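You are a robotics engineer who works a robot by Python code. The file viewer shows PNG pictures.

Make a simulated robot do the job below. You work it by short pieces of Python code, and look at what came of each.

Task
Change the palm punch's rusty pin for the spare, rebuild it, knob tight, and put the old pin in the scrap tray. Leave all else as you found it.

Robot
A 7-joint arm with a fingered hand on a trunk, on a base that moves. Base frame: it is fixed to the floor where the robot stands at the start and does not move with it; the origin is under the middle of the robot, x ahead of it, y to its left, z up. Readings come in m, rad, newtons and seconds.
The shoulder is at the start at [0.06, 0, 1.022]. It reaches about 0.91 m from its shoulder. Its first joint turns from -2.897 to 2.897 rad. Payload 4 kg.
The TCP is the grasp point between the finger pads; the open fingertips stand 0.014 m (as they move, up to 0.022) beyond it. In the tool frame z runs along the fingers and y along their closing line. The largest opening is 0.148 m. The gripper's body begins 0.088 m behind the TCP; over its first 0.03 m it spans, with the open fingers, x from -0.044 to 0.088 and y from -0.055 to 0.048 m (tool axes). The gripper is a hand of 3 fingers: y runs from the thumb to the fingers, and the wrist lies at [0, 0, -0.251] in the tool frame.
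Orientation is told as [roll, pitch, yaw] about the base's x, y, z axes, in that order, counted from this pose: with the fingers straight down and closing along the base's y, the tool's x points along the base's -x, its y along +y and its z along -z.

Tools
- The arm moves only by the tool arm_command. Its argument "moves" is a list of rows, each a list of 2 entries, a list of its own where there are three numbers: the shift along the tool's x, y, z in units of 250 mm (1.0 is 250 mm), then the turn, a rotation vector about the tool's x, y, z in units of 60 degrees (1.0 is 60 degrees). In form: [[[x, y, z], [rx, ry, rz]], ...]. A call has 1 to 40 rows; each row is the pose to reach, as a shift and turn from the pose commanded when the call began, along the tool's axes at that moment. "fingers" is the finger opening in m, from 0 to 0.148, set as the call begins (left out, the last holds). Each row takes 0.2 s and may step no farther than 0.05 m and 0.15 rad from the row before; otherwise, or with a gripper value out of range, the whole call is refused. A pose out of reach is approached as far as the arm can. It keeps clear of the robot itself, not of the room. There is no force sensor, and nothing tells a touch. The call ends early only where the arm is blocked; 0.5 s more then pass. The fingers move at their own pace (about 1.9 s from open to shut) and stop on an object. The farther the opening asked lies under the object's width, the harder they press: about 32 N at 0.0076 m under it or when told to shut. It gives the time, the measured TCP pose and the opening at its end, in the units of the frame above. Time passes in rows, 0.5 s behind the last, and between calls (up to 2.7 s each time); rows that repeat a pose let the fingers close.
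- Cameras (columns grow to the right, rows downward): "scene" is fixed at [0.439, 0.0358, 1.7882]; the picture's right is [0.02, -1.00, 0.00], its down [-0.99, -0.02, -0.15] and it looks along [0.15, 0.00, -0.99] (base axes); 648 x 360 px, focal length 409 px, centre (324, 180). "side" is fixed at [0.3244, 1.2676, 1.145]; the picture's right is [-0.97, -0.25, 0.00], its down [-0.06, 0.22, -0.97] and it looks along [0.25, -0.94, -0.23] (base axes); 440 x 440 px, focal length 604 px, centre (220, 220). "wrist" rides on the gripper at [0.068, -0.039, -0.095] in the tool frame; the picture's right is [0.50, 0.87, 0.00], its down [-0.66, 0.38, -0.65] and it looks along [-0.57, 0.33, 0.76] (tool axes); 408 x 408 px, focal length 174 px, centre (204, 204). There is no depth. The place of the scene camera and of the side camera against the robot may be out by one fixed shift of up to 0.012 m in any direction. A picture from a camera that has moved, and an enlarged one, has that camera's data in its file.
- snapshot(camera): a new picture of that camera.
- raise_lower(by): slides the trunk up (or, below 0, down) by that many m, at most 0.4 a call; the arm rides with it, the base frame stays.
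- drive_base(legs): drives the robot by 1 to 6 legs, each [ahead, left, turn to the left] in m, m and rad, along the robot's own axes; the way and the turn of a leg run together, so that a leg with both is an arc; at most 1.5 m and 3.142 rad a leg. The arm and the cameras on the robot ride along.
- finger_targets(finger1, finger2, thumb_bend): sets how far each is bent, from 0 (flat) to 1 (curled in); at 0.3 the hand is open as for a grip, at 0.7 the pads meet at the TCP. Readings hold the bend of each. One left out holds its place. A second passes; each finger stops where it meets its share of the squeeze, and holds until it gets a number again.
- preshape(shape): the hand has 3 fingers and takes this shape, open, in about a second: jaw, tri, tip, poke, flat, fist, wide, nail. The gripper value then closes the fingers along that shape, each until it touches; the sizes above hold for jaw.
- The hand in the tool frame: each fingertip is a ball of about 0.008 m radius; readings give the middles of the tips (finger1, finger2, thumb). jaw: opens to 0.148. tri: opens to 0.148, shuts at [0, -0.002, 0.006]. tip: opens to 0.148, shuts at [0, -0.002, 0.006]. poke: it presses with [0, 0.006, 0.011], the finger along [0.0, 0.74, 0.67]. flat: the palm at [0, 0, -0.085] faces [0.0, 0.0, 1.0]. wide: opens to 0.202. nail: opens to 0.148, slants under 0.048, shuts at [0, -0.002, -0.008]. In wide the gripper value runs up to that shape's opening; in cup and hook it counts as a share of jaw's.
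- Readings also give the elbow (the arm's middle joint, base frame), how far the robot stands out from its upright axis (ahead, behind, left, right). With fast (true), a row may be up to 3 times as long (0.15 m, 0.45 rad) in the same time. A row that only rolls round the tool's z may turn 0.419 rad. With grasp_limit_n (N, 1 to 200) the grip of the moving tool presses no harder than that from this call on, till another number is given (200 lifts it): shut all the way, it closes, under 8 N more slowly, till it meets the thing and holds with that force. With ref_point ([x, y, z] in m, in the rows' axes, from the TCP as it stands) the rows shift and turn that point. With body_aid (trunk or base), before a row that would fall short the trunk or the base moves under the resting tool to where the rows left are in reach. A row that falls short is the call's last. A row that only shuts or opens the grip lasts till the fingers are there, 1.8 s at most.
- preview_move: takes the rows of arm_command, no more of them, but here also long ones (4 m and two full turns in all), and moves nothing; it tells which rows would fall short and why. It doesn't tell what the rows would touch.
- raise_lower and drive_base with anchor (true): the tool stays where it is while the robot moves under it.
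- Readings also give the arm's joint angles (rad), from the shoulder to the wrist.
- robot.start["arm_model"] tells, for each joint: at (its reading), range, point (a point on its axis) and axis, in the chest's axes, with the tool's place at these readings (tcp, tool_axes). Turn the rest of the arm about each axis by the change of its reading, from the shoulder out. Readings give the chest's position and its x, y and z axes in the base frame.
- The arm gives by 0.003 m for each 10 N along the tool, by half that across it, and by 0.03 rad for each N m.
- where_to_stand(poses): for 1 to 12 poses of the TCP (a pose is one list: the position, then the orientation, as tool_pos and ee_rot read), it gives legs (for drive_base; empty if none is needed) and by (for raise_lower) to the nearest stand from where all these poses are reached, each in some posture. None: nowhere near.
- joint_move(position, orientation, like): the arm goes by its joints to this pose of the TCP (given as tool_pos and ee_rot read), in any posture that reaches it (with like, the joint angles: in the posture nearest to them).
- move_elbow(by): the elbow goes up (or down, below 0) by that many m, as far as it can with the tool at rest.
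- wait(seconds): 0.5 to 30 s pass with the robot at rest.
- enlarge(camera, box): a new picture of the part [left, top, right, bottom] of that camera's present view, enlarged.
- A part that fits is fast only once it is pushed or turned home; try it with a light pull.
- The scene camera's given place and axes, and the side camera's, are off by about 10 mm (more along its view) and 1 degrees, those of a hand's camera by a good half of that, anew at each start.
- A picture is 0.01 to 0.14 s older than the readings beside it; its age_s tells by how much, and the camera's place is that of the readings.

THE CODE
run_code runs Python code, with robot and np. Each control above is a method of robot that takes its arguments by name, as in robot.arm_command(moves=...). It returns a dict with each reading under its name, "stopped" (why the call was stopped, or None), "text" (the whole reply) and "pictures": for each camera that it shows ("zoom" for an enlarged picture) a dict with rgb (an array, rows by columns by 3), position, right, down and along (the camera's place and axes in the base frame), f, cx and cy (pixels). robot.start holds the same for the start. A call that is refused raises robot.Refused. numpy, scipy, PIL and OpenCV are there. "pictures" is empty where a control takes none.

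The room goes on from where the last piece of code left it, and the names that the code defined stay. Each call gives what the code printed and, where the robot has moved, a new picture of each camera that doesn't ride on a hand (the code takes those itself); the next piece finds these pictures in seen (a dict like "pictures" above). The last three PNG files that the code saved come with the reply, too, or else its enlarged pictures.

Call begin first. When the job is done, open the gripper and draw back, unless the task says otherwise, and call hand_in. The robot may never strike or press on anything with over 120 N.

Request:
begin()

```text
The code runs in /workdir/runs/start0.
time: 0.0
tool_pos: [0.2847, -0.1947, 1.0035]
ee_rot: [-0.001, 0.001, 0.0]
width: 0.1477
shape: jaw
bend: [0.3, 0.3, 0.3]
fingertips: [[0.0711, 0.0415, 0.0057], [-0.071, 0.0412, 0.0058], [0.0001, -0.0823, 0.0057]]
joint angles: [0.579, -0.14, -0.122, 2.157, -0.019, 1.124, -2.264]
elbow: [0.048, -0.0009, 1.3602]
trunk travel left (down, up): [-0.457, 0.133]
robot x, y, heading: [-0.0045, 0.0009, 0.0]
stands out: [0.367, 0.285, 0.337, 0.285]
chest position: [0.0005, 0.0012, 1.0214]
chest axes: [[1.0, 0.0, 0.0], [0.0, 1.0, 0.0], [0.0, 0.0, 1.0]]
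at 0 s; pictures: scene, side
```

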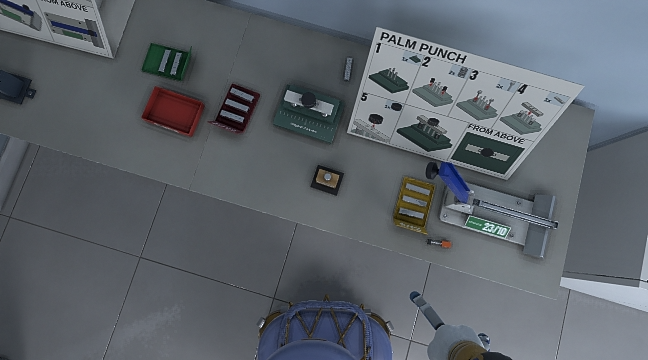

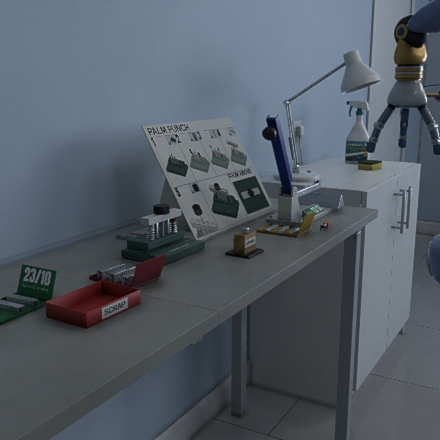

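```python
from PIL import Image
import json
print({k:v for k,v in robot.start.items() if k not in ('pictures',)})
def save(p,name,scale=1):
    im=Image.fromarray(p['rgb'])
    if scale!=1: im=im.resize((int(im.width*scale),int(im.height*scale)),Image.LANCZOS)
    im.save(name)
r=robot.enlarge(camera='scene',box=[340,20,590,185]); p=r['pictures']['zoom']; print(p['rgb'].shape, {k:v for k,v in p.items() if k!='rgb'}); save(p,'a.png',1.5)
r=robot.enlarge(camera='scene',box=[260,60,368,160]); p=r['pictures']['zoom']; print(p['rgb'].shape); save(p,'b.png',1.5)
r=robot.enlarge(camera='side',box=[110,190,210,280]); p=r['pictures']['zoom']; print(p['rgb'].shape); save(p,'c.png',1.5)
```

```text
{'stopped': None, 'text': 'time: 0.0\ntool_pos: [0.2847, -0.1947, 1.0035]\nee_rot: [-0.001, 0.001, 0.0]\nwidth: 0.1477\nshape: jaw\nbend: [0.3, 0.3, 0.3]\nfingertips: [[0.0711, 0.0415, 0.0057], [-0.071, 0.0412, 0.0058], [0.0001, -0.0823, 0.0057]]\njoint angles: [0.579, -0.14, -0.122, 2.157, -0.019, 1.124, -2.264]\nelbow: [0.048, -0.0009, 1.3602]\ntrunk travel left (down, up): [-0.457, 0.133]\nrobot x, y, heading: [-0.0045, 0.0009, 0.0]\nstands out: [0.367, 0.285, 0.337, 0.285]\nchest position: [0.0005, 0.0012, 1.0214]\nchest axes: [[1.0, 0.0, 0.0], [0.0, 1.0, 0.0], [0.0, 0.0, 1.0]]', 'time': 0.0, 'tool_pos': [0.2847, -0.1947, 1.0035], 'ee_rot': [-0.001, 0.001, 0.0], 'width': 0.1477, 'shape': 'jaw', 'bend': [0.3, 0.3, 0.3], 'fingertips': [[0.0711, 0.0415, 0.0057], [-0.071, 0.0412, 0.0058], [0.0001, -0.0823, 0.0057]], 'joint angles': [0.579, -0.14, -0.122, 2.157, -0.019, 1.124, -2.264], 'elbow': [0.048, -0.0009, 1.3602], 'trunk travel left (down, up)': [-0.457, 0.133], 'robot x, y, heading': [-0.0045, 0.0009, 0.0], 'stands out': [0.367, 0.285, 0.337, 0.285], 'chest position': [0.0005, 0.0012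, 1.0214], 'chest axes': [[1.0, 0.0, 0.0], [0.0, 1.0, 0.0], [0.0, 0.0, 1.0]], 'arm_model': {'at': [0.5798, -0.14015, -0.1227, 2.15653, -0.01885, 1.12434, -2.26387], 'range': [[-2.86234, 2.86234], [-1.46608, 2.05949], [-2.56563, 2.56563], [0.03491, 2.56563], [-2.86234, 2.86234], [-2.00713, 2.00713], [-3.00197, 3.00197]], 'point': [[0.06, 0.0, -0.1617], [0.06, 0.0, 0.0002], [0.0482, 0.0077, 0.1002], [0.0482, 0.0023, 0.3386], [0.1317, -0.0679, 0.3268], [0.2843, -0.1947, 0.2318], [0.2843, -0.1946, 0.1618]], 'axis': [[0.0, 0.0, -1.0], [0.5478, 0.8366, 0.0], [-0.1169, 0.0765, 0.9902], [0.6451, 0.7639, 0.0171], [0.6938, -0.5763, -0.4318], [0.639, 0.7692, 0.0001], [0.0001, 0.0001, -1.0]], 'slides': [False, False, False, False, False, False, False], 'tcp': [0.2843, -0.1946, -0.0188], 'tool_axes': [[-1.0, 0.0001, -0.0001], [0.0001, 1.0, 0.0001], [0.0001, 0.0001, -1.0]]}}
(360, 648, 3) {'position': array([0.439 , 0.0358, 1.7882]), 'right': array([ 0.0216, -0.9998,  0.    ]), 'down': array([-0.989 , -0.0214, -0.1461]), 'along': array([ 0.1461,  0.0032, -0.9893]), 'f': 891.4, 'cx': 16.4, 'cy': 349.1, 'age_s': 0.086}
(360, 648, 3)
(440, 440, 3)
at 0 s; pictures: a.png, b.png, c.png
```

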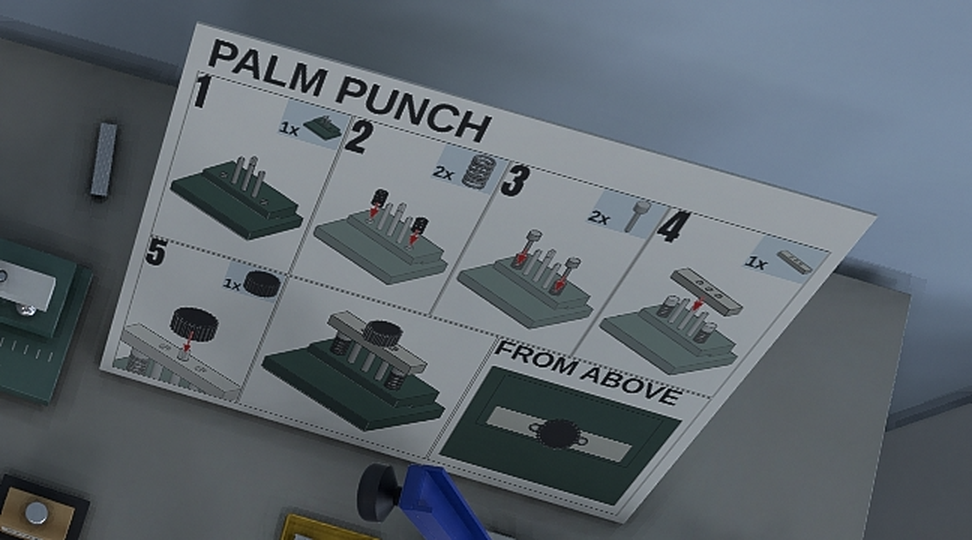

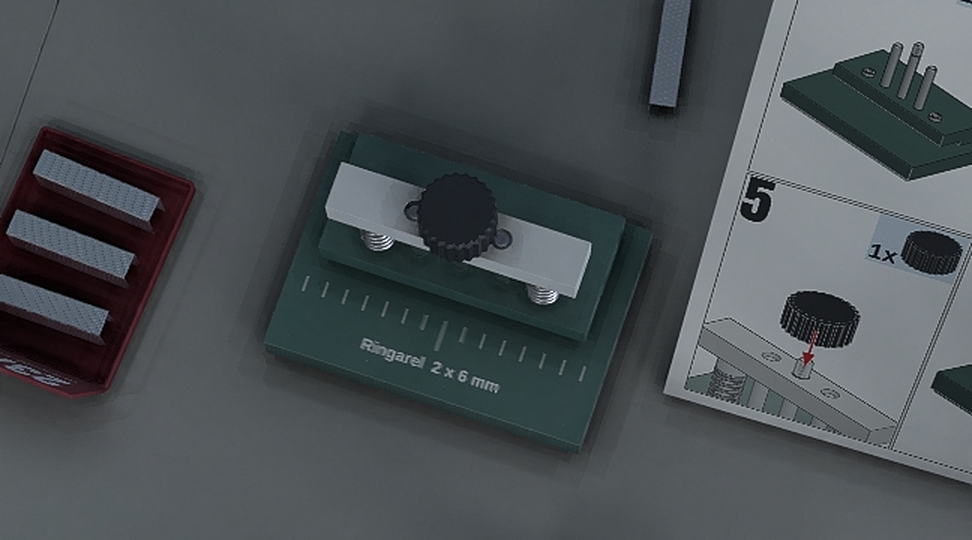

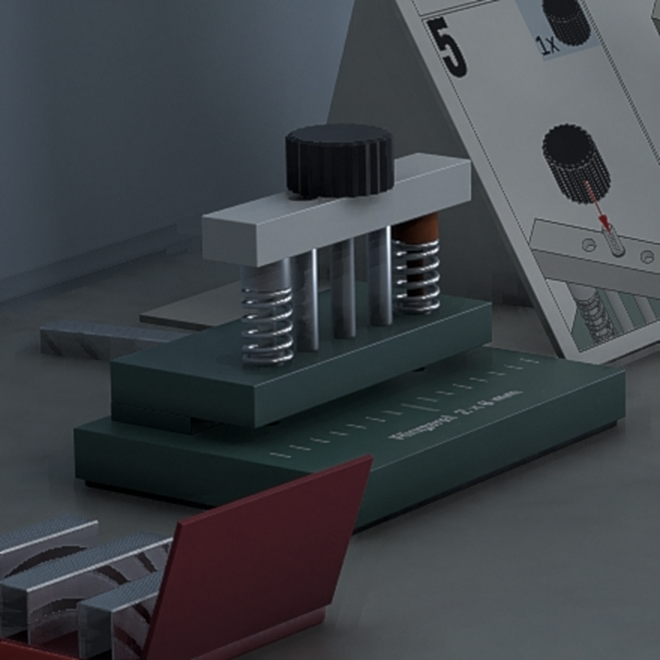

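```python
def zoom(cam,box,name,scale=1.5):
    r=robot.enlarge(camera=cam,box=box); p=r['pictures']['zoom']; save(p,name,scale); return p
zA=zoom('scene',[360,40,468,110],'a.png',2)
zB=zoom('scene',[440,60,560,140],'b.png',2)
zC=zoom('scene',[345,90,525,180],'c.png',2)
```

```text
at 0 s; pictures: a.png, b.png, c.png
```

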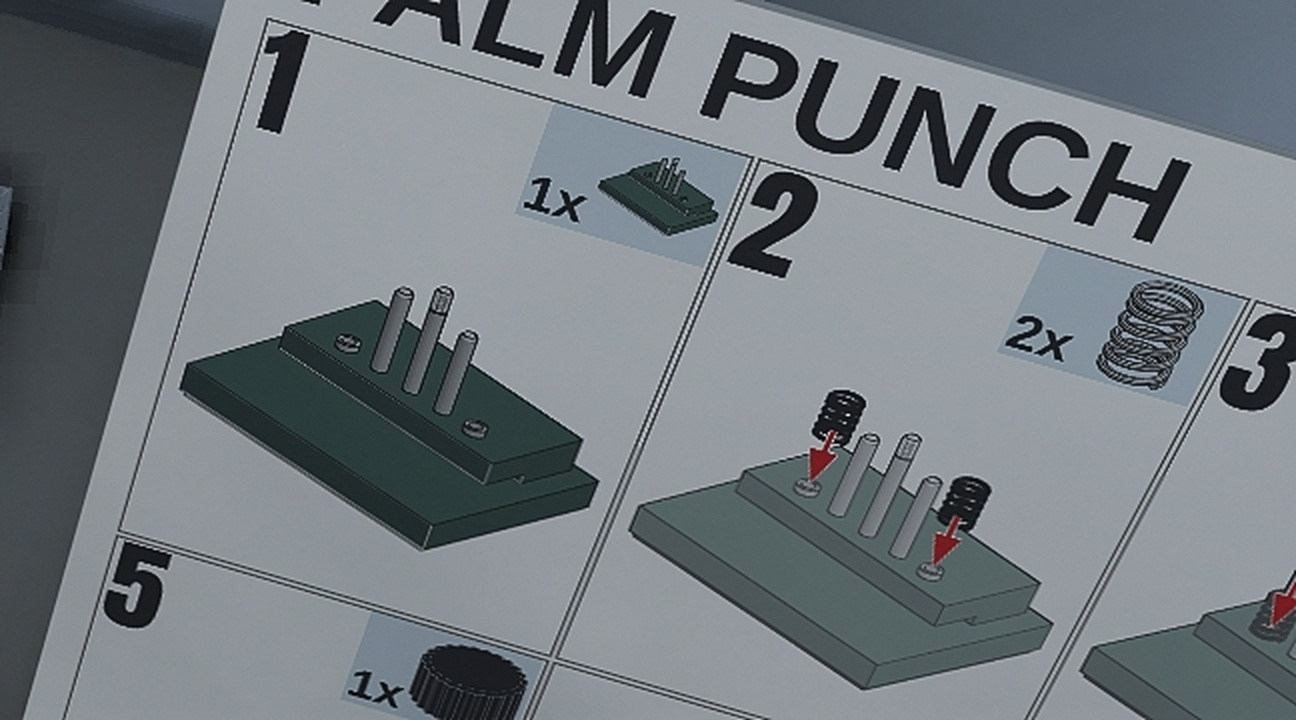

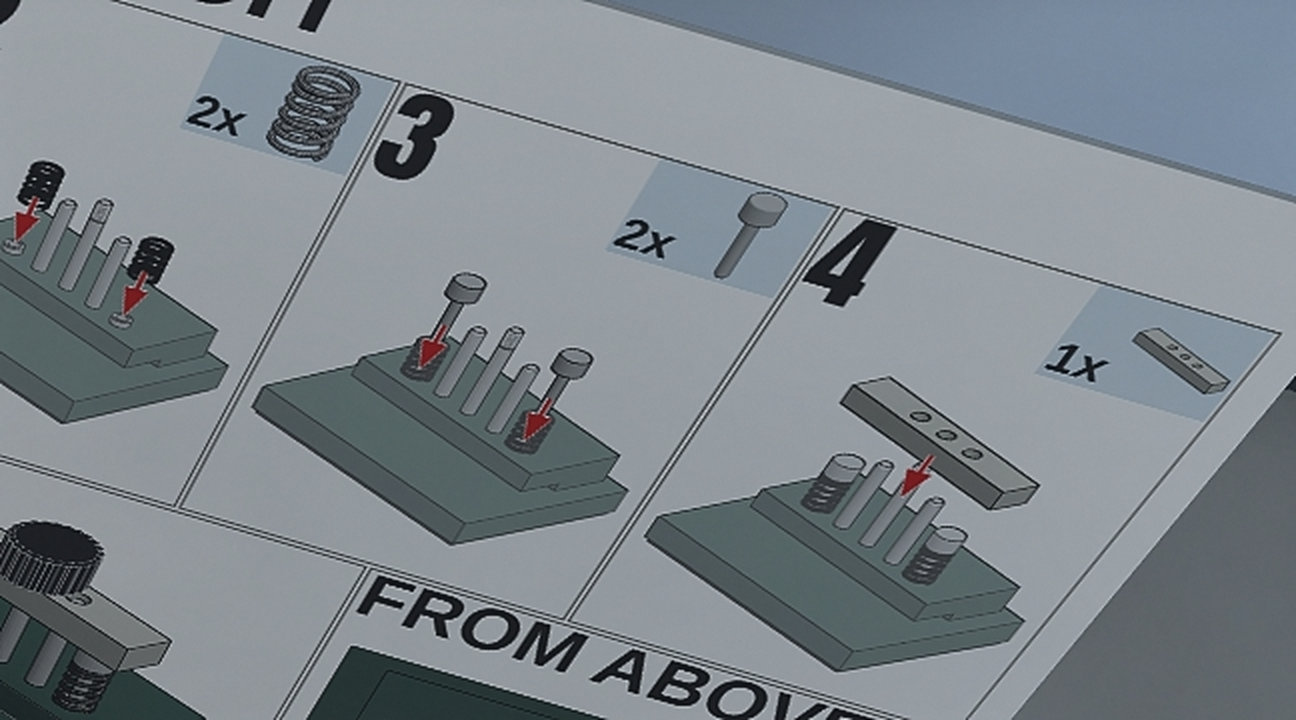

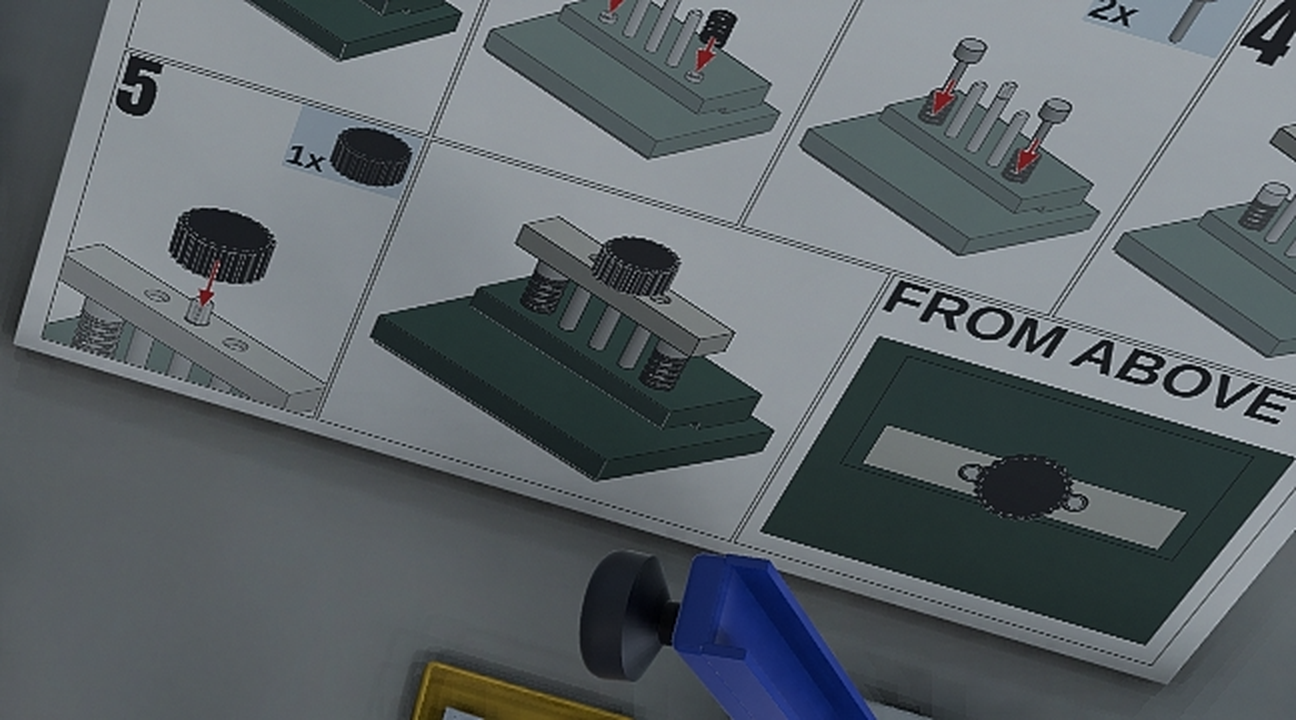

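```python
zD=zoom('side',[210,205,283,278],'a.png',2)
zE=zoom('scene',[275,150,383,210],'b.png',2)
zF=zoom('scene',[120,30,300,150],'c.png',2)
```

```text
at 0 s; pictures: a.png, b.png, c.png
```

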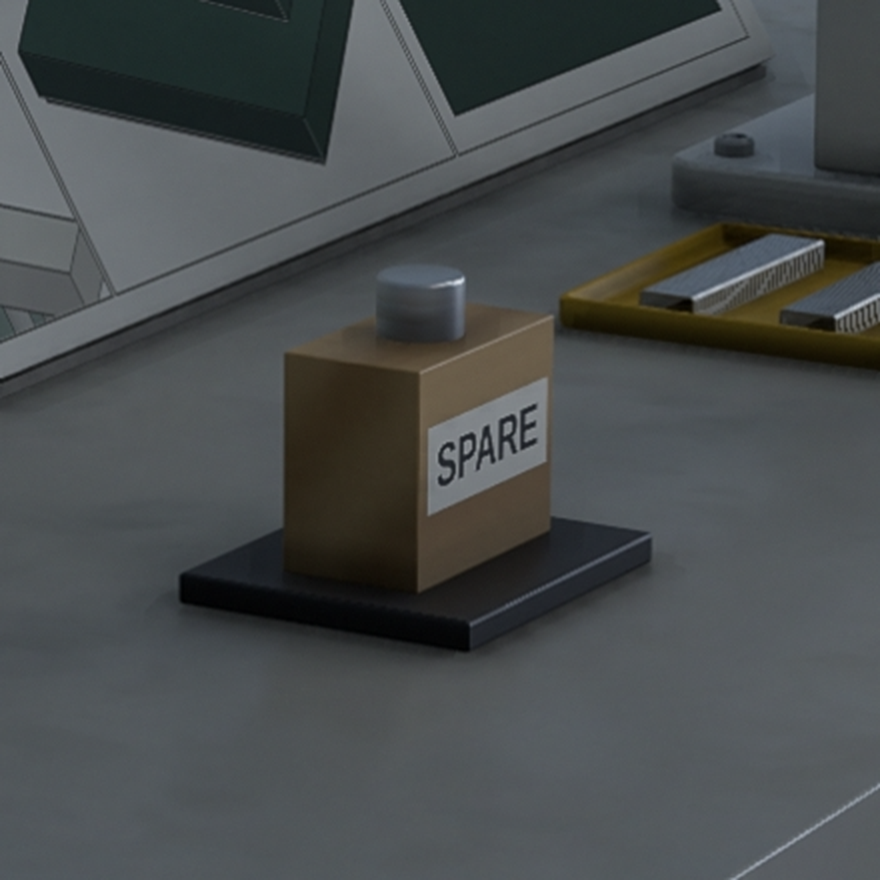

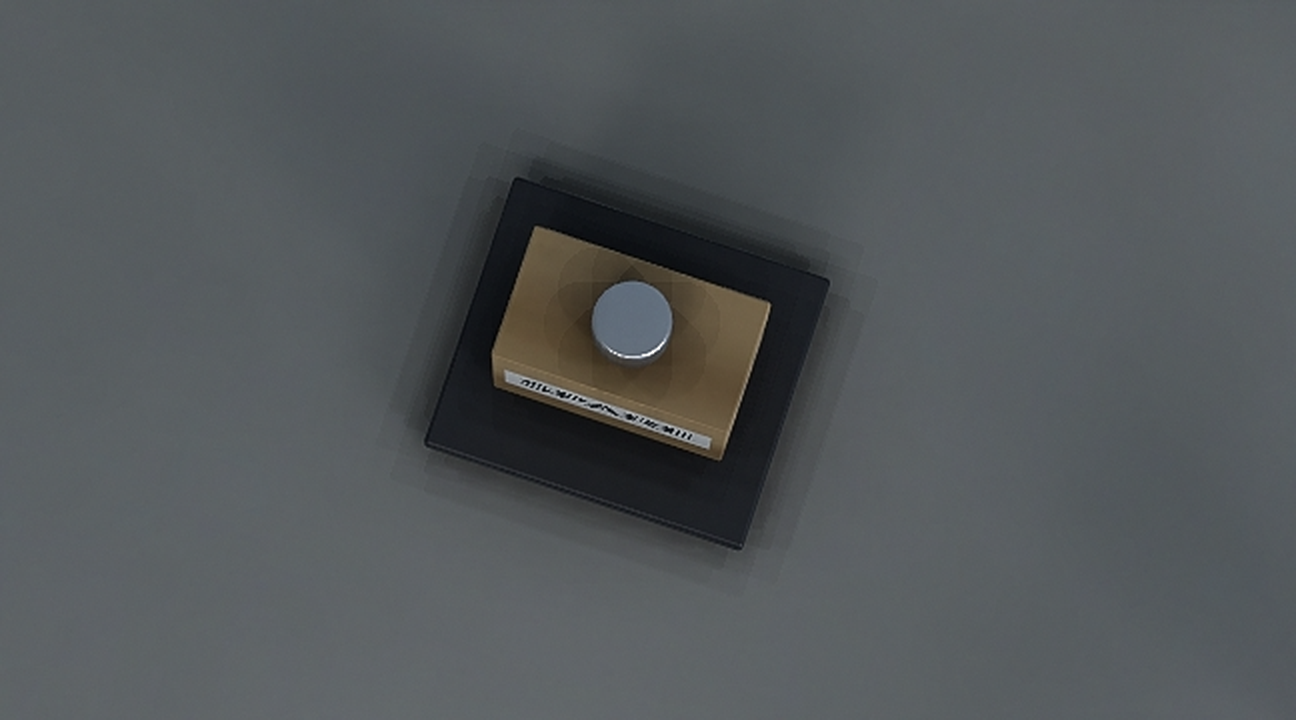

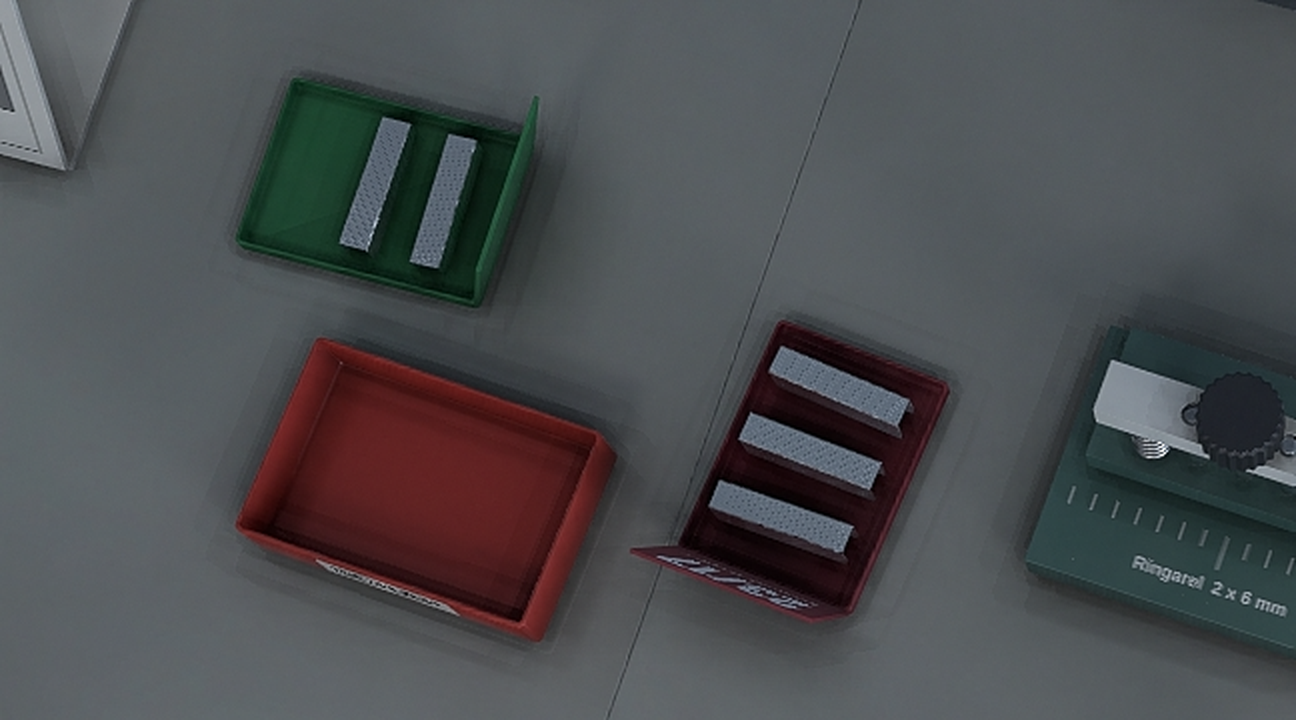

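```python
from scipy.spatial.transform import Rotation as Rot
def ray(p,u,v,s=1):
    # u,v in picture scaled by s
    u=(u+0.5)/s-0.5; v=(v+0.5)/s-0.5
    d=np.array(p['along'])+np.array(p['right'])*(u-p['cx'])/p['f']+np.array(p['down'])*(v-p['cy'])/p['f']
    return np.array(p['position'],float), d/np.linalg.norm(d)
def tri(*rays):
    A=np.zeros((3,3)); b=np.zeros(3)
    for o,d in rays:
        M=np.eye(3)-np.outer(d,d); A+=M; b+=M@o
    x=np.linalg.solve(A,b)
    return x,[round(float(np.linalg.norm(np.cross(x-o,d))),4) for o,d in rays]
def onz(r,z):
    o,d=r; return o+d*(z-o[2])/d[2]
def proj(p,X,s=1):
    d=np.array(X)-p['position']; z=d@p['along']
    return np.array([(p['cx']+p['f']*(d@p['right'])/z+0.5)*s-0.5,(p['cy']+p['f']*(d@p['down'])/z+0.5)*s-0.5])
np.set_printoptions(precision=4,suppress=True)
zS=zoom('scene',[260,70,368,130],'a.png',2)
zT=zoom('side',[125,195,198,268],'b.png',2.5)
for z in (zS,zT,zD,zE): print({k:v for k,v in z.items() if k!='rgb'})
print('spare top',tri(ray(zD,421,275,2),ray(zE,632,319,2)))
print('block corner',tri(ray(zD,420,372,2),ray(zE,493,351,2)))
print('block corner',tri(ray(zD,553,316,2),ray(zE,727,428,2)))
print('block corner',tri(ray(zD,286,353,2),ray(zE,535,227,2)))
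print('plate corner',tri(ray(zD,468,622,2),ray(zE,426,441,2)))
print('plate corner',tri(ray(zD,468,650,2),ray(zE,426,446,2)))
```

```text
{'position': array([0.439 , 0.0358, 1.7882]), 'right': array([ 0.0216, -0.9998,  0.    ]), 'down': array([-0.989 , -0.0214, -0.1461]), 'along': array([ 0.1461,  0.0032, -0.9893]), 'f': 2451.5, 'cx': 384.0, 'cy': 660.0, 'age_s': 0.086}
{'position': array([0.3244, 1.2676, 1.145 ]), 'right': array([-0.9672, -0.2539,  0.    ]), 'down': array([-0.0575,  0.219 , -0.974 ]), 'along': array([ 0.2473, -0.9421, -0.2264]), 'f': 3643.2, 'cx': 572.6, 'cy': 150.7, 'age_s': 0.089}
{'position': array([0.3244, 1.2676, 1.145 ]), 'right': array([-0.9672, -0.2539,  0.    ]), 'down': array([-0.0575,  0.219 , -0.974 ]), 'along': array([ 0.2473, -0.9421, -0.2264]), 'f': 3643.2, 'cx': 60.3, 'cy': 90.4, 'age_s': 0.089}
{'position': array([0.439 , 0.0358, 1.7882]), 'right': array([ 0.0216, -0.9998,  0.    ]), 'down': array([-0.989 , -0.0214, -0.1461]), 'along': array([ 0.1461,  0.0032, -0.9893]), 'f': 2451.5, 'cx': 294.0, 'cy': 180.0, 'age_s': 0.086}
spare top (array([0.591 , 0.0309, 0.8336]), [0.0026, 0.0026])
block corner (array([0.5853, 0.0584, 0.823 ]), [0.0023, 0.0023])
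block corner (array([0.571 , 0.0115, 0.8227]), [0.0024, 0.0024])
block corner (array([0.6109, 0.0507, 0.8228]), [0.0027, 0.0027])
plate corner (array([0.5727, 0.0728, 0.7825]), [0.0028, 0.0028])
plate corner (array([0.5725, 0.0729, 0.7774]), [0.0029, 0.0029])
at 0 s; pictures: a.png, b.png
```

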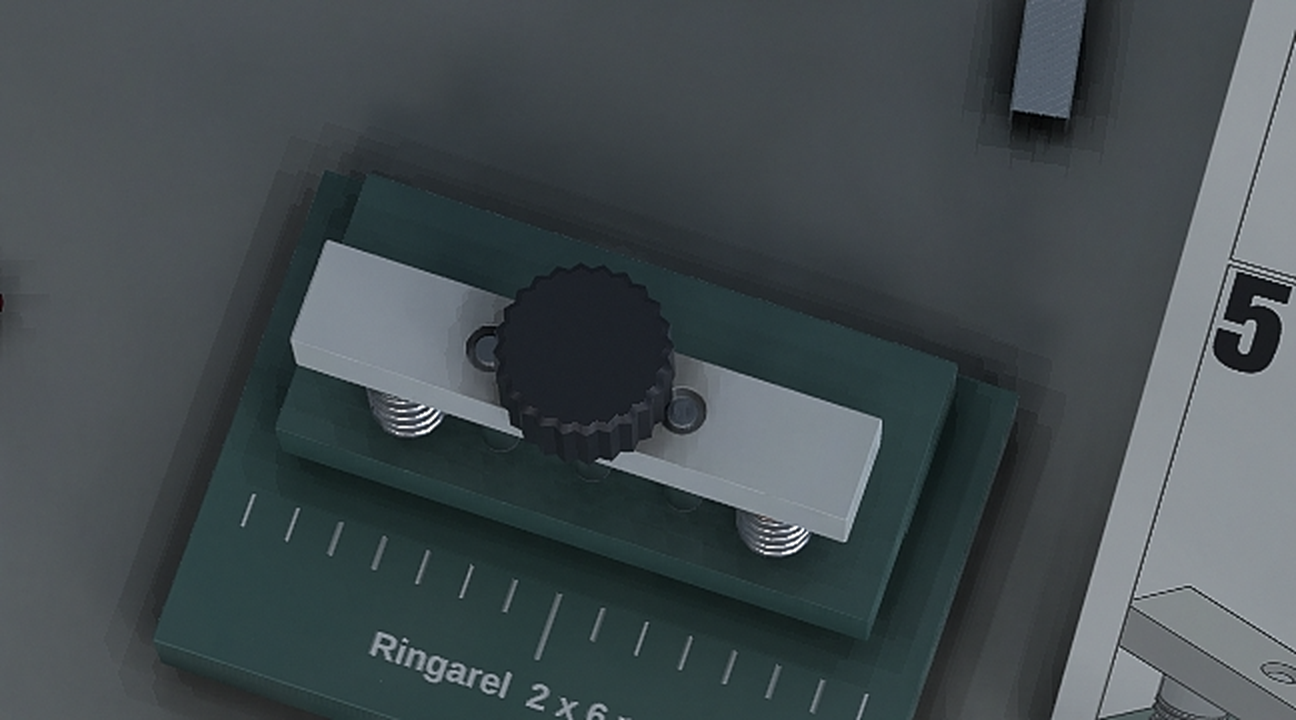

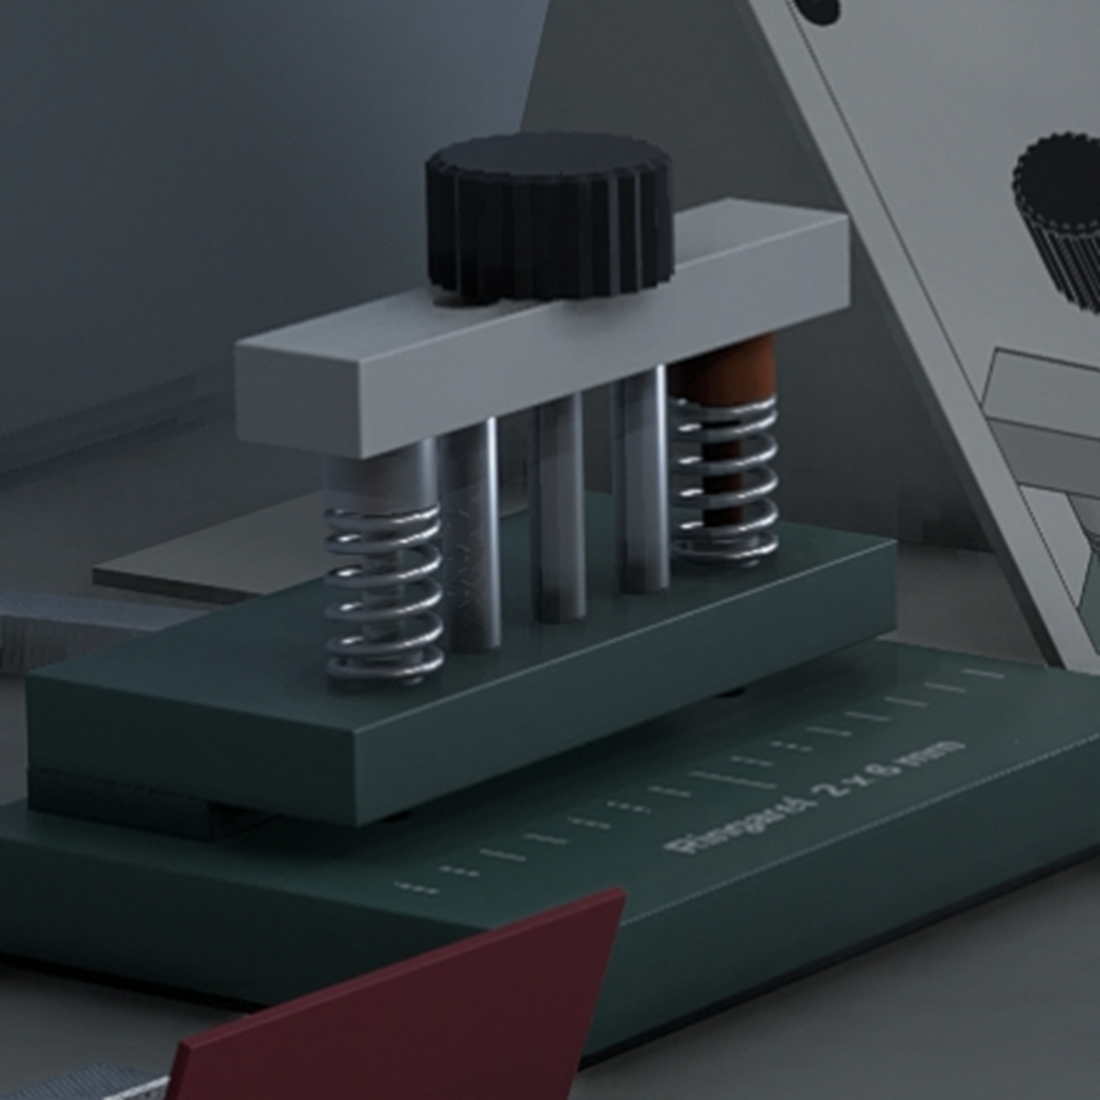

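```python
pts={'knobtop':((585,344),(549,155)),
'barFL':((291,341),(360,361)),'barBL':((328,240),(237,342)),'barFR':((848,516),(849,214)),'barBR':((881,420),(730,198)),
'barFLb':((296,364),(360,458)),'barFRb':((846,541),(849,305)),
'deckFL':((276,428),(354,730)),'deckFR':((869,614),(896,541)),'deckBL':((371,173),(27,675)),
'deckFLb':((280,450),(356,826)),
}
P={}
for k,(a,b) in pts.items():
    P[k],e=tri(ray(zS,*a,2),ray(zT,*b,2.5)); print(k,P[k],e)
for a,b in [('barFL','barFR'),('barBL','barBR'),('barFL','barBL'),('barFR','barBR'),('deckFL','deckFR'),('deckFL','deckBL')]:
    d=P[b]-P[a]; print(a,b,np.linalg.norm(d),np.degrees(np.arctan2(d[1],d[0])))
sc=seen['scene'] if 'seen' in globals() and seen else robot.start['pictures']['scene']
for n,(u,v) in {'edgeL':(0,133),'edge2':(197,191),'edgeR':(557,297),'backR':(596,109),'tray':(172,111),'cardBL':(347,132),'cardBR':(508,179)}.items():
    print(n,onz(ray(sc,u,v),0.777))
```

```text
knobtop [0.7636 0.0787 0.8834] [0.002, 0.002]
barFL [0.7695 0.1372 0.8661] [0.0024, 0.0024]
barBL [0.7902 0.1307 0.8661] [0.0022, 0.0022]
barFR [0.7362 0.0272 0.8658] [0.0021, 0.0021]
barBR [0.7562 0.0213 0.8657] [0.0025, 0.0025]
barFLb [0.7696 0.1376 0.8526] [0.0025, 0.0025]
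barFRb [0.7359 0.0275 0.8521] [0.0026, 0.0026]
deckFL [0.7686 0.1451 0.8163] [0.0025, 0.0025]
deckFR [0.7314 0.022  0.8155] [0.002, 0.002]
deckBL [0.8242 0.1275 0.8156] [0.0025, 0.0025]
deckFLb [0.7684 0.1456 0.8028] [0.0025, 0.0025]
barFL barFR 0.11492802003660556 -106.84920054056637
barBL barBR 0.11455249110392088 -107.25072520064141
barFL barBL 0.021696751790035915 -17.591070468675582
barFR barBR 0.02089247104152675 -16.581414823271015
deckFL deckFR 0.1285928282128661 -106.79223370853813
deckFL deckBL 0.05835926642127945 -17.5780245315817
edgeL [0.6914 0.866  0.777 ]
edge2 [0.5538 0.3548 0.777 ]
edgeR [ 0.3166 -0.5262  0.777 ]
backR [ 0.7876 -0.6551  0.777 ]
tray [0.7588 0.4328 0.777 ]
cardBL [ 0.7131 -0.0168  0.777 ]
cardBR [ 0.6008 -0.4212  0.777 ]
at 0 s; pictures: none, as the robot has not moved
```

```python
sd=robot.start['pictures']['side']
print('card TL',tri(ray(sc,377,28),ray(sd,142,126)))
print('card TR',tri(ray(sc,585,86),ray(sd,230,118)))
print('card BL',tri(ray(sc,347,132),ray(sd,197,240)))
print('stapler top',tri(ray(sc,447,164),ray(sd,272,116)))
zoom('side',[320,0,440,170],'a.png',2)
zoom('scene',[240,260,520,360],'b.png',2)
r=robot.snapshot(camera='wrist'); w=r['pictures']['wrist']; save(w,'c.png',2); print({k:v for k,v in w.items() if k!='rgb'})
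```

```text
card TL (array([ 0.8569, -0.0584,  1.0384]), [0.0032, 0.0032])
card TR (array([ 0.7461, -0.4607,  1.0355]), [0.0019, 0.0019])
card BL (array([ 0.7133, -0.0158,  0.7858]), [0.0026, 0.0026])
stapler top (array([ 0.5786, -0.1843,  1.06  ]), [0.002, 0.002])
{'position': array([ 0.2167, -0.2337,  1.0976]), 'right': array([-0.499 ,  0.8667, -0.001 ]), 'down': array([0.6556, 0.3783, 0.6534]), 'along': array([ 0.5666,  0.3254, -0.757 ]), 'f': 174.5, 'cx': 204.0, 'cy': 204.0, 'age_s': 0.104}
at 0 s; pictures: a.png, b.png, c.png
```

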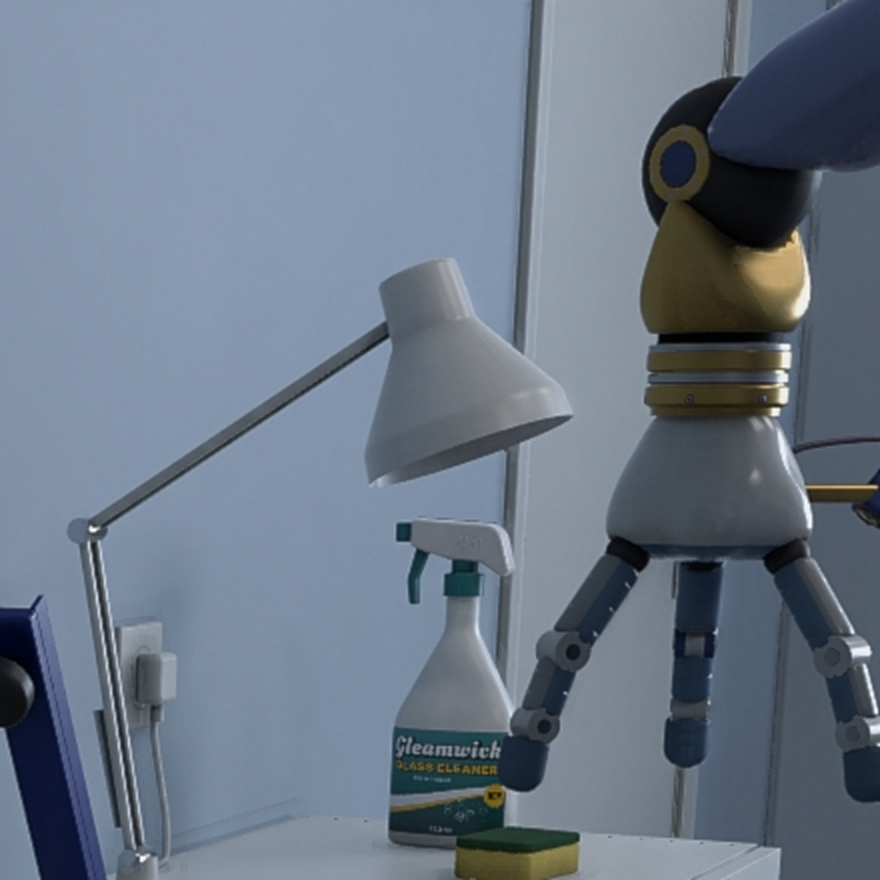

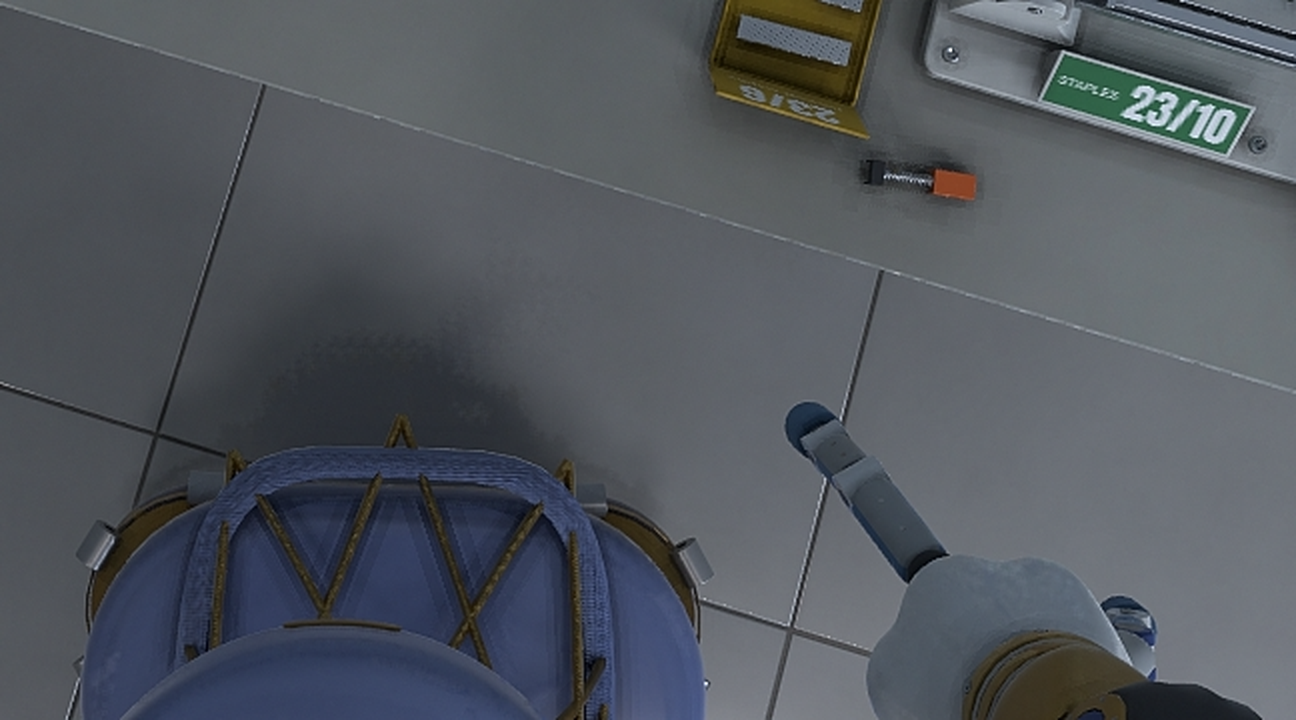

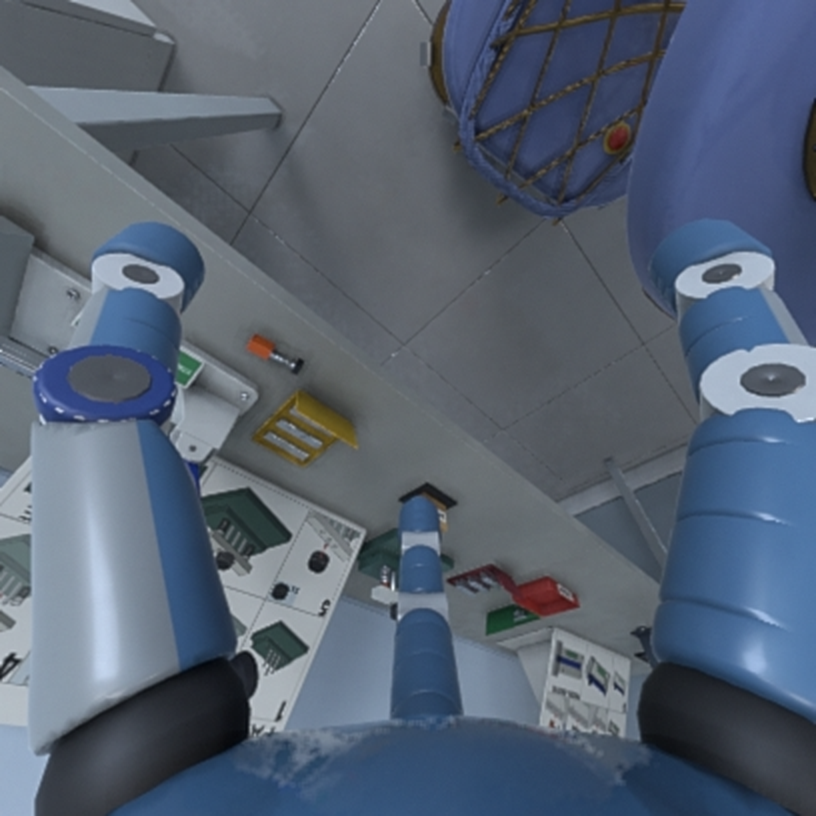

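```python
R0=np.diag([-1.,1,-1])
def Rof(rpy): return Rot.from_euler('xyz',rpy).as_matrix()@R0
def Ryaw(deg): return Rof([0,0,np.radians(deg)])
S={}
def upd(r,show=True):
    S['r']=r; S['p']=np.array(r['tool_pos']); S['R']=Rof(r['ee_rot'])
    if show: print('t',r['time'],'pos',r['tool_pos'],'rpy',np.round(np.degrees(r['ee_rot']),2),'w',r['width'],'stop',r['stopped'],'j',r['joint angles'])
    return r
def sync():
    S['Pc']=S['p'].copy(); S['Rc']=S['R'].copy()
r=upd(robot.drive_base(legs=[[0.10,0.22,np.radians(-15)]]))
print(r['text'])
```

```text
t 2.0 pos [0.3537, -0.0517, 1.0041] rpy [  0.06   0.06 -15.01] w 0.1477 stop None j [0.579, -0.14, -0.122, 2.157, -0.019, 1.124, -2.264]
time: 2.0
tool_pos: [0.3537, -0.0517, 1.0041]
ee_rot: [0.001, 0.001, -0.262]
width: 0.1477
shape: jaw
bend: [0.3, 0.3, 0.3]
fingertips: [[0.0711, 0.0415, 0.0057], [-0.071, 0.0412, 0.0058], [0.0001, -0.0823, 0.0057]]
joint angles: [0.579, -0.14, -0.122, 2.157, -0.019, 1.124, -2.264]
elbow: [0.1758, 0.1969, 1.3602]
trunk travel left (down, up): [-0.457, 0.133]
robot x, y, heading: [0.1307, 0.206, -0.257]
stands out: [0.367, 0.332, 0.337, 0.317]
chest position: [0.1288, 0.2099, 1.0209]
chest axes: [[0.9662, -0.258, -0.0001], [0.258, 0.9662, -0.0003], [0.0001, 0.0002, 1.0]]
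at 2 s; pictures: scene, side
```

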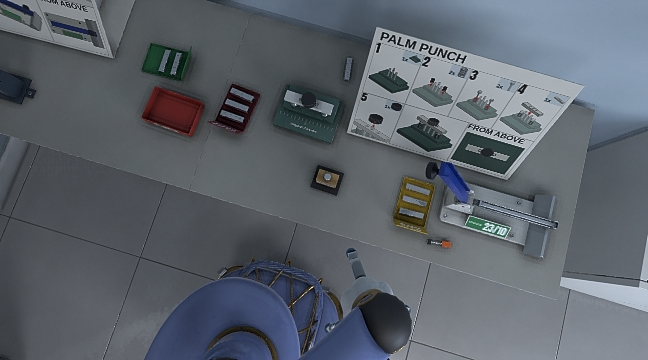

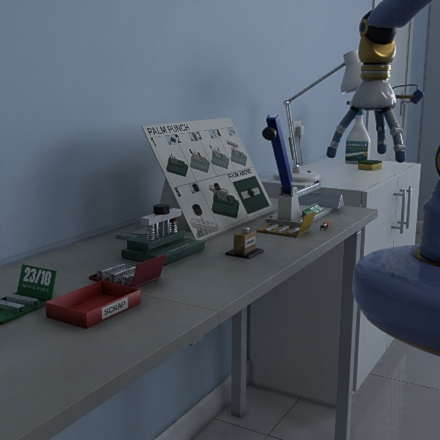

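```python
r=upd(robot.drive_base(legs=[[0.055,0.0,0.0]])); print(r['robot x, y, heading'])
sync()
def rows_for(way,step=0.03,astep=0.12,rollstep=None):
    # way: list of (pos,R) waypoints in base frame
    Pc,Rc=S['Pc'],S['Rc']; rows=[]; p0,r0=Pc,Rc
    for p1,r1 in way:
        p1=np.array(p1,float)
        rv=Rot.from_matrix(r0.T@r1).as_rotvec()
        n=max(1,int(np.ceil(np.linalg.norm(p1-p0)/step-1e-6)),int(np.ceil(np.linalg.norm(rv)/astep-1e-6)))
        for i in range(1,n+1):
            p=p0+(p1-p0)*i/n; Rm=r0@Rot.from_rotvec(rv*i/n).as_matrix()
            rows.append((p,Rm))
        p0,r0=p1,r1
    return rows
def send(poses,show=True,**kw):
    r=None
    for k in range(0,len(poses),40):
        ch=poses[k:k+40]; Pc,Rc=S['Pc'],S['Rc']
        mv=[[list(map(float,Rc.T@(p-Pc)/0.25)),list(map(float,Rot.from_matrix(Rc.T@Rm).as_rotvec()/np.radians(60)))] for p,Rm in ch]
        r=upd(robot.arm_command(moves=mv,**kw),show)
        S['Pc'],S['Rc']=ch[-1][0].copy(),ch[-1][1].copy()
        if r['stopped']:
            print('STOPPED',r['text']); sync(); break
    return r
def go(pos=None,yaw=None,step=0.03,astep=0.12,hold=0,show=True,**kw):
    pos=S['Pc'] if pos is None else np.array(pos,float)
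    R1=S['Rc'] if yaw is None else Ryaw(yaw)
    poses=rows_for([(pos,R1)],step,astep); poses+= [poses[-1]]*hold
    return send(poses,show,**kw)
def rel(d,**kw): return go(S['Pc']+np.array(d,float),**kw)
def grip(w,n=1,**kw): return send([(S['Pc'],S['Rc'])]*n,fingers=w,**kw)
def preview(way):
    Pc,Rc=S['Pc'],S['Rc']
    mv=[[list(map(float,Rc.T@(np.array(p)-Pc)/0.25)),list(map(float,Rot.from_matrix(Rc.T@Rm).as_rotvec()/np.radians(60)))] for p,Rm in way]
    return robot.preview_move(moves=mv)['text']
print(preview([((0.6,0.1,1.0),Ryaw(-17)),((0.7636,0.0787,1.0),Ryaw(-17)),((0.752,0.04,0.84),Ryaw(-17)),((0.759,0.433,0.9),Ryaw(-17)),((0.759,0.433,0.8),Ryaw(-17))]))
```

```text
t 3.2 pos [0.4074, -0.0668, 1.0028] rpy [  0.06   0.06 -14.95] w 0.1477 stop None j [0.579, -0.14, -0.122, 2.157, -0.019, 1.124, -2.264]
[0.1845, 0.1945, -0.26]
every row is in reach
fingertips at the last pose, as now bent (base frame): [[0.703, 0.493, 0.794], [0.839, 0.452, 0.794], [0.735, 0.355, 0.794]]
at 3 s; pictures: scene, side
```

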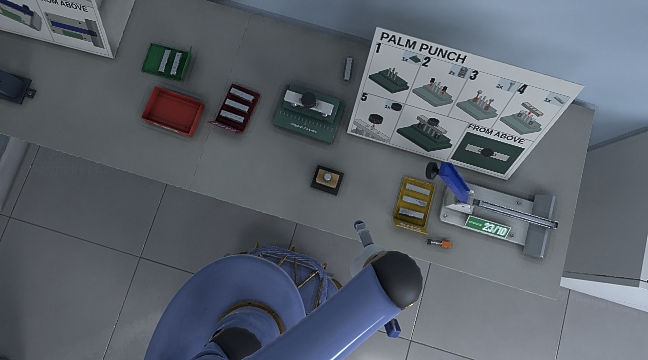

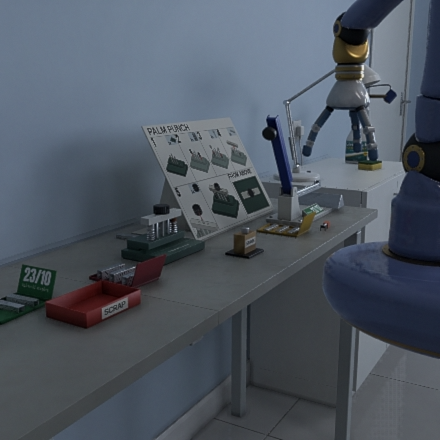

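```python
go((0.50,0.04,1.0),-17,fingers=0.07)
r=go((0.62,0.15,0.98),-17); print(r['fingertips'],r['bend'])
for wd in (0.05,0.034,0.016,0.0):
    r=grip(wd,3); print(r['fingertips'],r['bend'])
r=grip(0.034,3)
print(list(r['pictures'].keys()))
def sidezoom(X,name,half=36.5,scale=2):
    u,v=proj(sd,X); 
    u=min(max(u,half),440-half); v=min(max(v,half),440-half)
    return zoom('side',[int(round(u-half)),int(round(v-half)),int(round(u-half))+int(2*half),int(round(v-half))+int(2*half)],name,scale)
sidezoom(S['p']+[0,0,0.05],'a.png',60)
def wrist(name='w.png',scale=2):
    w=robot.snapshot(camera='wrist')['pictures']['wrist']; save(w,name,scale); return w
w=wrist()
```

```text
t 4.7 pos [0.4996, 0.0416, 1.0012] rpy [ -0.29   0.   -17.02] w 0.0826 stop None j [0.386, -0.145, 0.15, 2.168, 0.016, 1.117, -1.778]
t 6.5 pos [0.6205, 0.1503, 0.9786] rpy [ -0.46   0.06 -17.02] w 0.0683 stop None j [0.155, 0.14, 0.374, 1.936, -0.065, 1.08, -1.29]
[[0.0373, 0.0209, 0.0062], [-0.0367, 0.0219, 0.0064], [0.0002, -0.0423, 0.0064]] [0.51, 0.51, 0.51]
t 7.9 pos [0.6205, 0.15, 0.9785] rpy [ -0.23   0.06 -16.9 ] w 0.0497 stop None j [0.157, 0.136, 0.372, 1.937, -0.061, 1.079, -1.295]
[[0.0287, 0.0156, 0.0062], [-0.0279, 0.0155, 0.0059], [-0.0003, -0.0332, 0.0051]] [0.57, 0.57, 0.56]
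t 9.5 pos [0.6205, 0.15, 0.9785] rpy [ -0.23   0.06 -16.9 ] w 0.0326 stop None j [0.157, 0.136, 0.372, 1.937, -0.061, 1.079, -1.295]
[[0.0208, 0.0107, 0.0064], [-0.0214, 0.0116, 0.006], [-0.0001, -0.0248, 0.0059]] [0.61, 0.61, 0.61]
t 11.1 pos [0.6205, 0.15, 0.9785] rpy [ -0.23   0.06 -16.9 ] w 0.0156 stop None j [0.157, 0.136, 0.372, 1.937, -0.061, 1.079, -1.295]
[[0.0142, 0.0081, 0.0063], [-0.0139, 0.0075, 0.0064], [-0.0003, -0.0163, 0.0068]] [0.66, 0.66, 0.66]
t 12.6 pos [0.6205, 0.15, 0.9785] rpy [ -0.23   0.06 -16.9 ] w 0.0 stop None j [0.157, 0.136, 0.372, 1.937, -0.061, 1.079, -1.295]
[[0.0044, 0.0035, 0.0072], [-0.0057, 0.0039, 0.0048], [-0.0007, -0.0042, 0.0058]] [0.71, 0.71, 0.7]
t 14.0 pos [0.6205, 0.15, 0.9785] rpy [ -0.29   0.06 -16.9 ] w 0.0332 stop None j [0.157, 0.136, 0.372, 1.937, -0.061, 1.079, -1.295]
[]
at 14 s; pictures: scene, side, a.png, w.png
```

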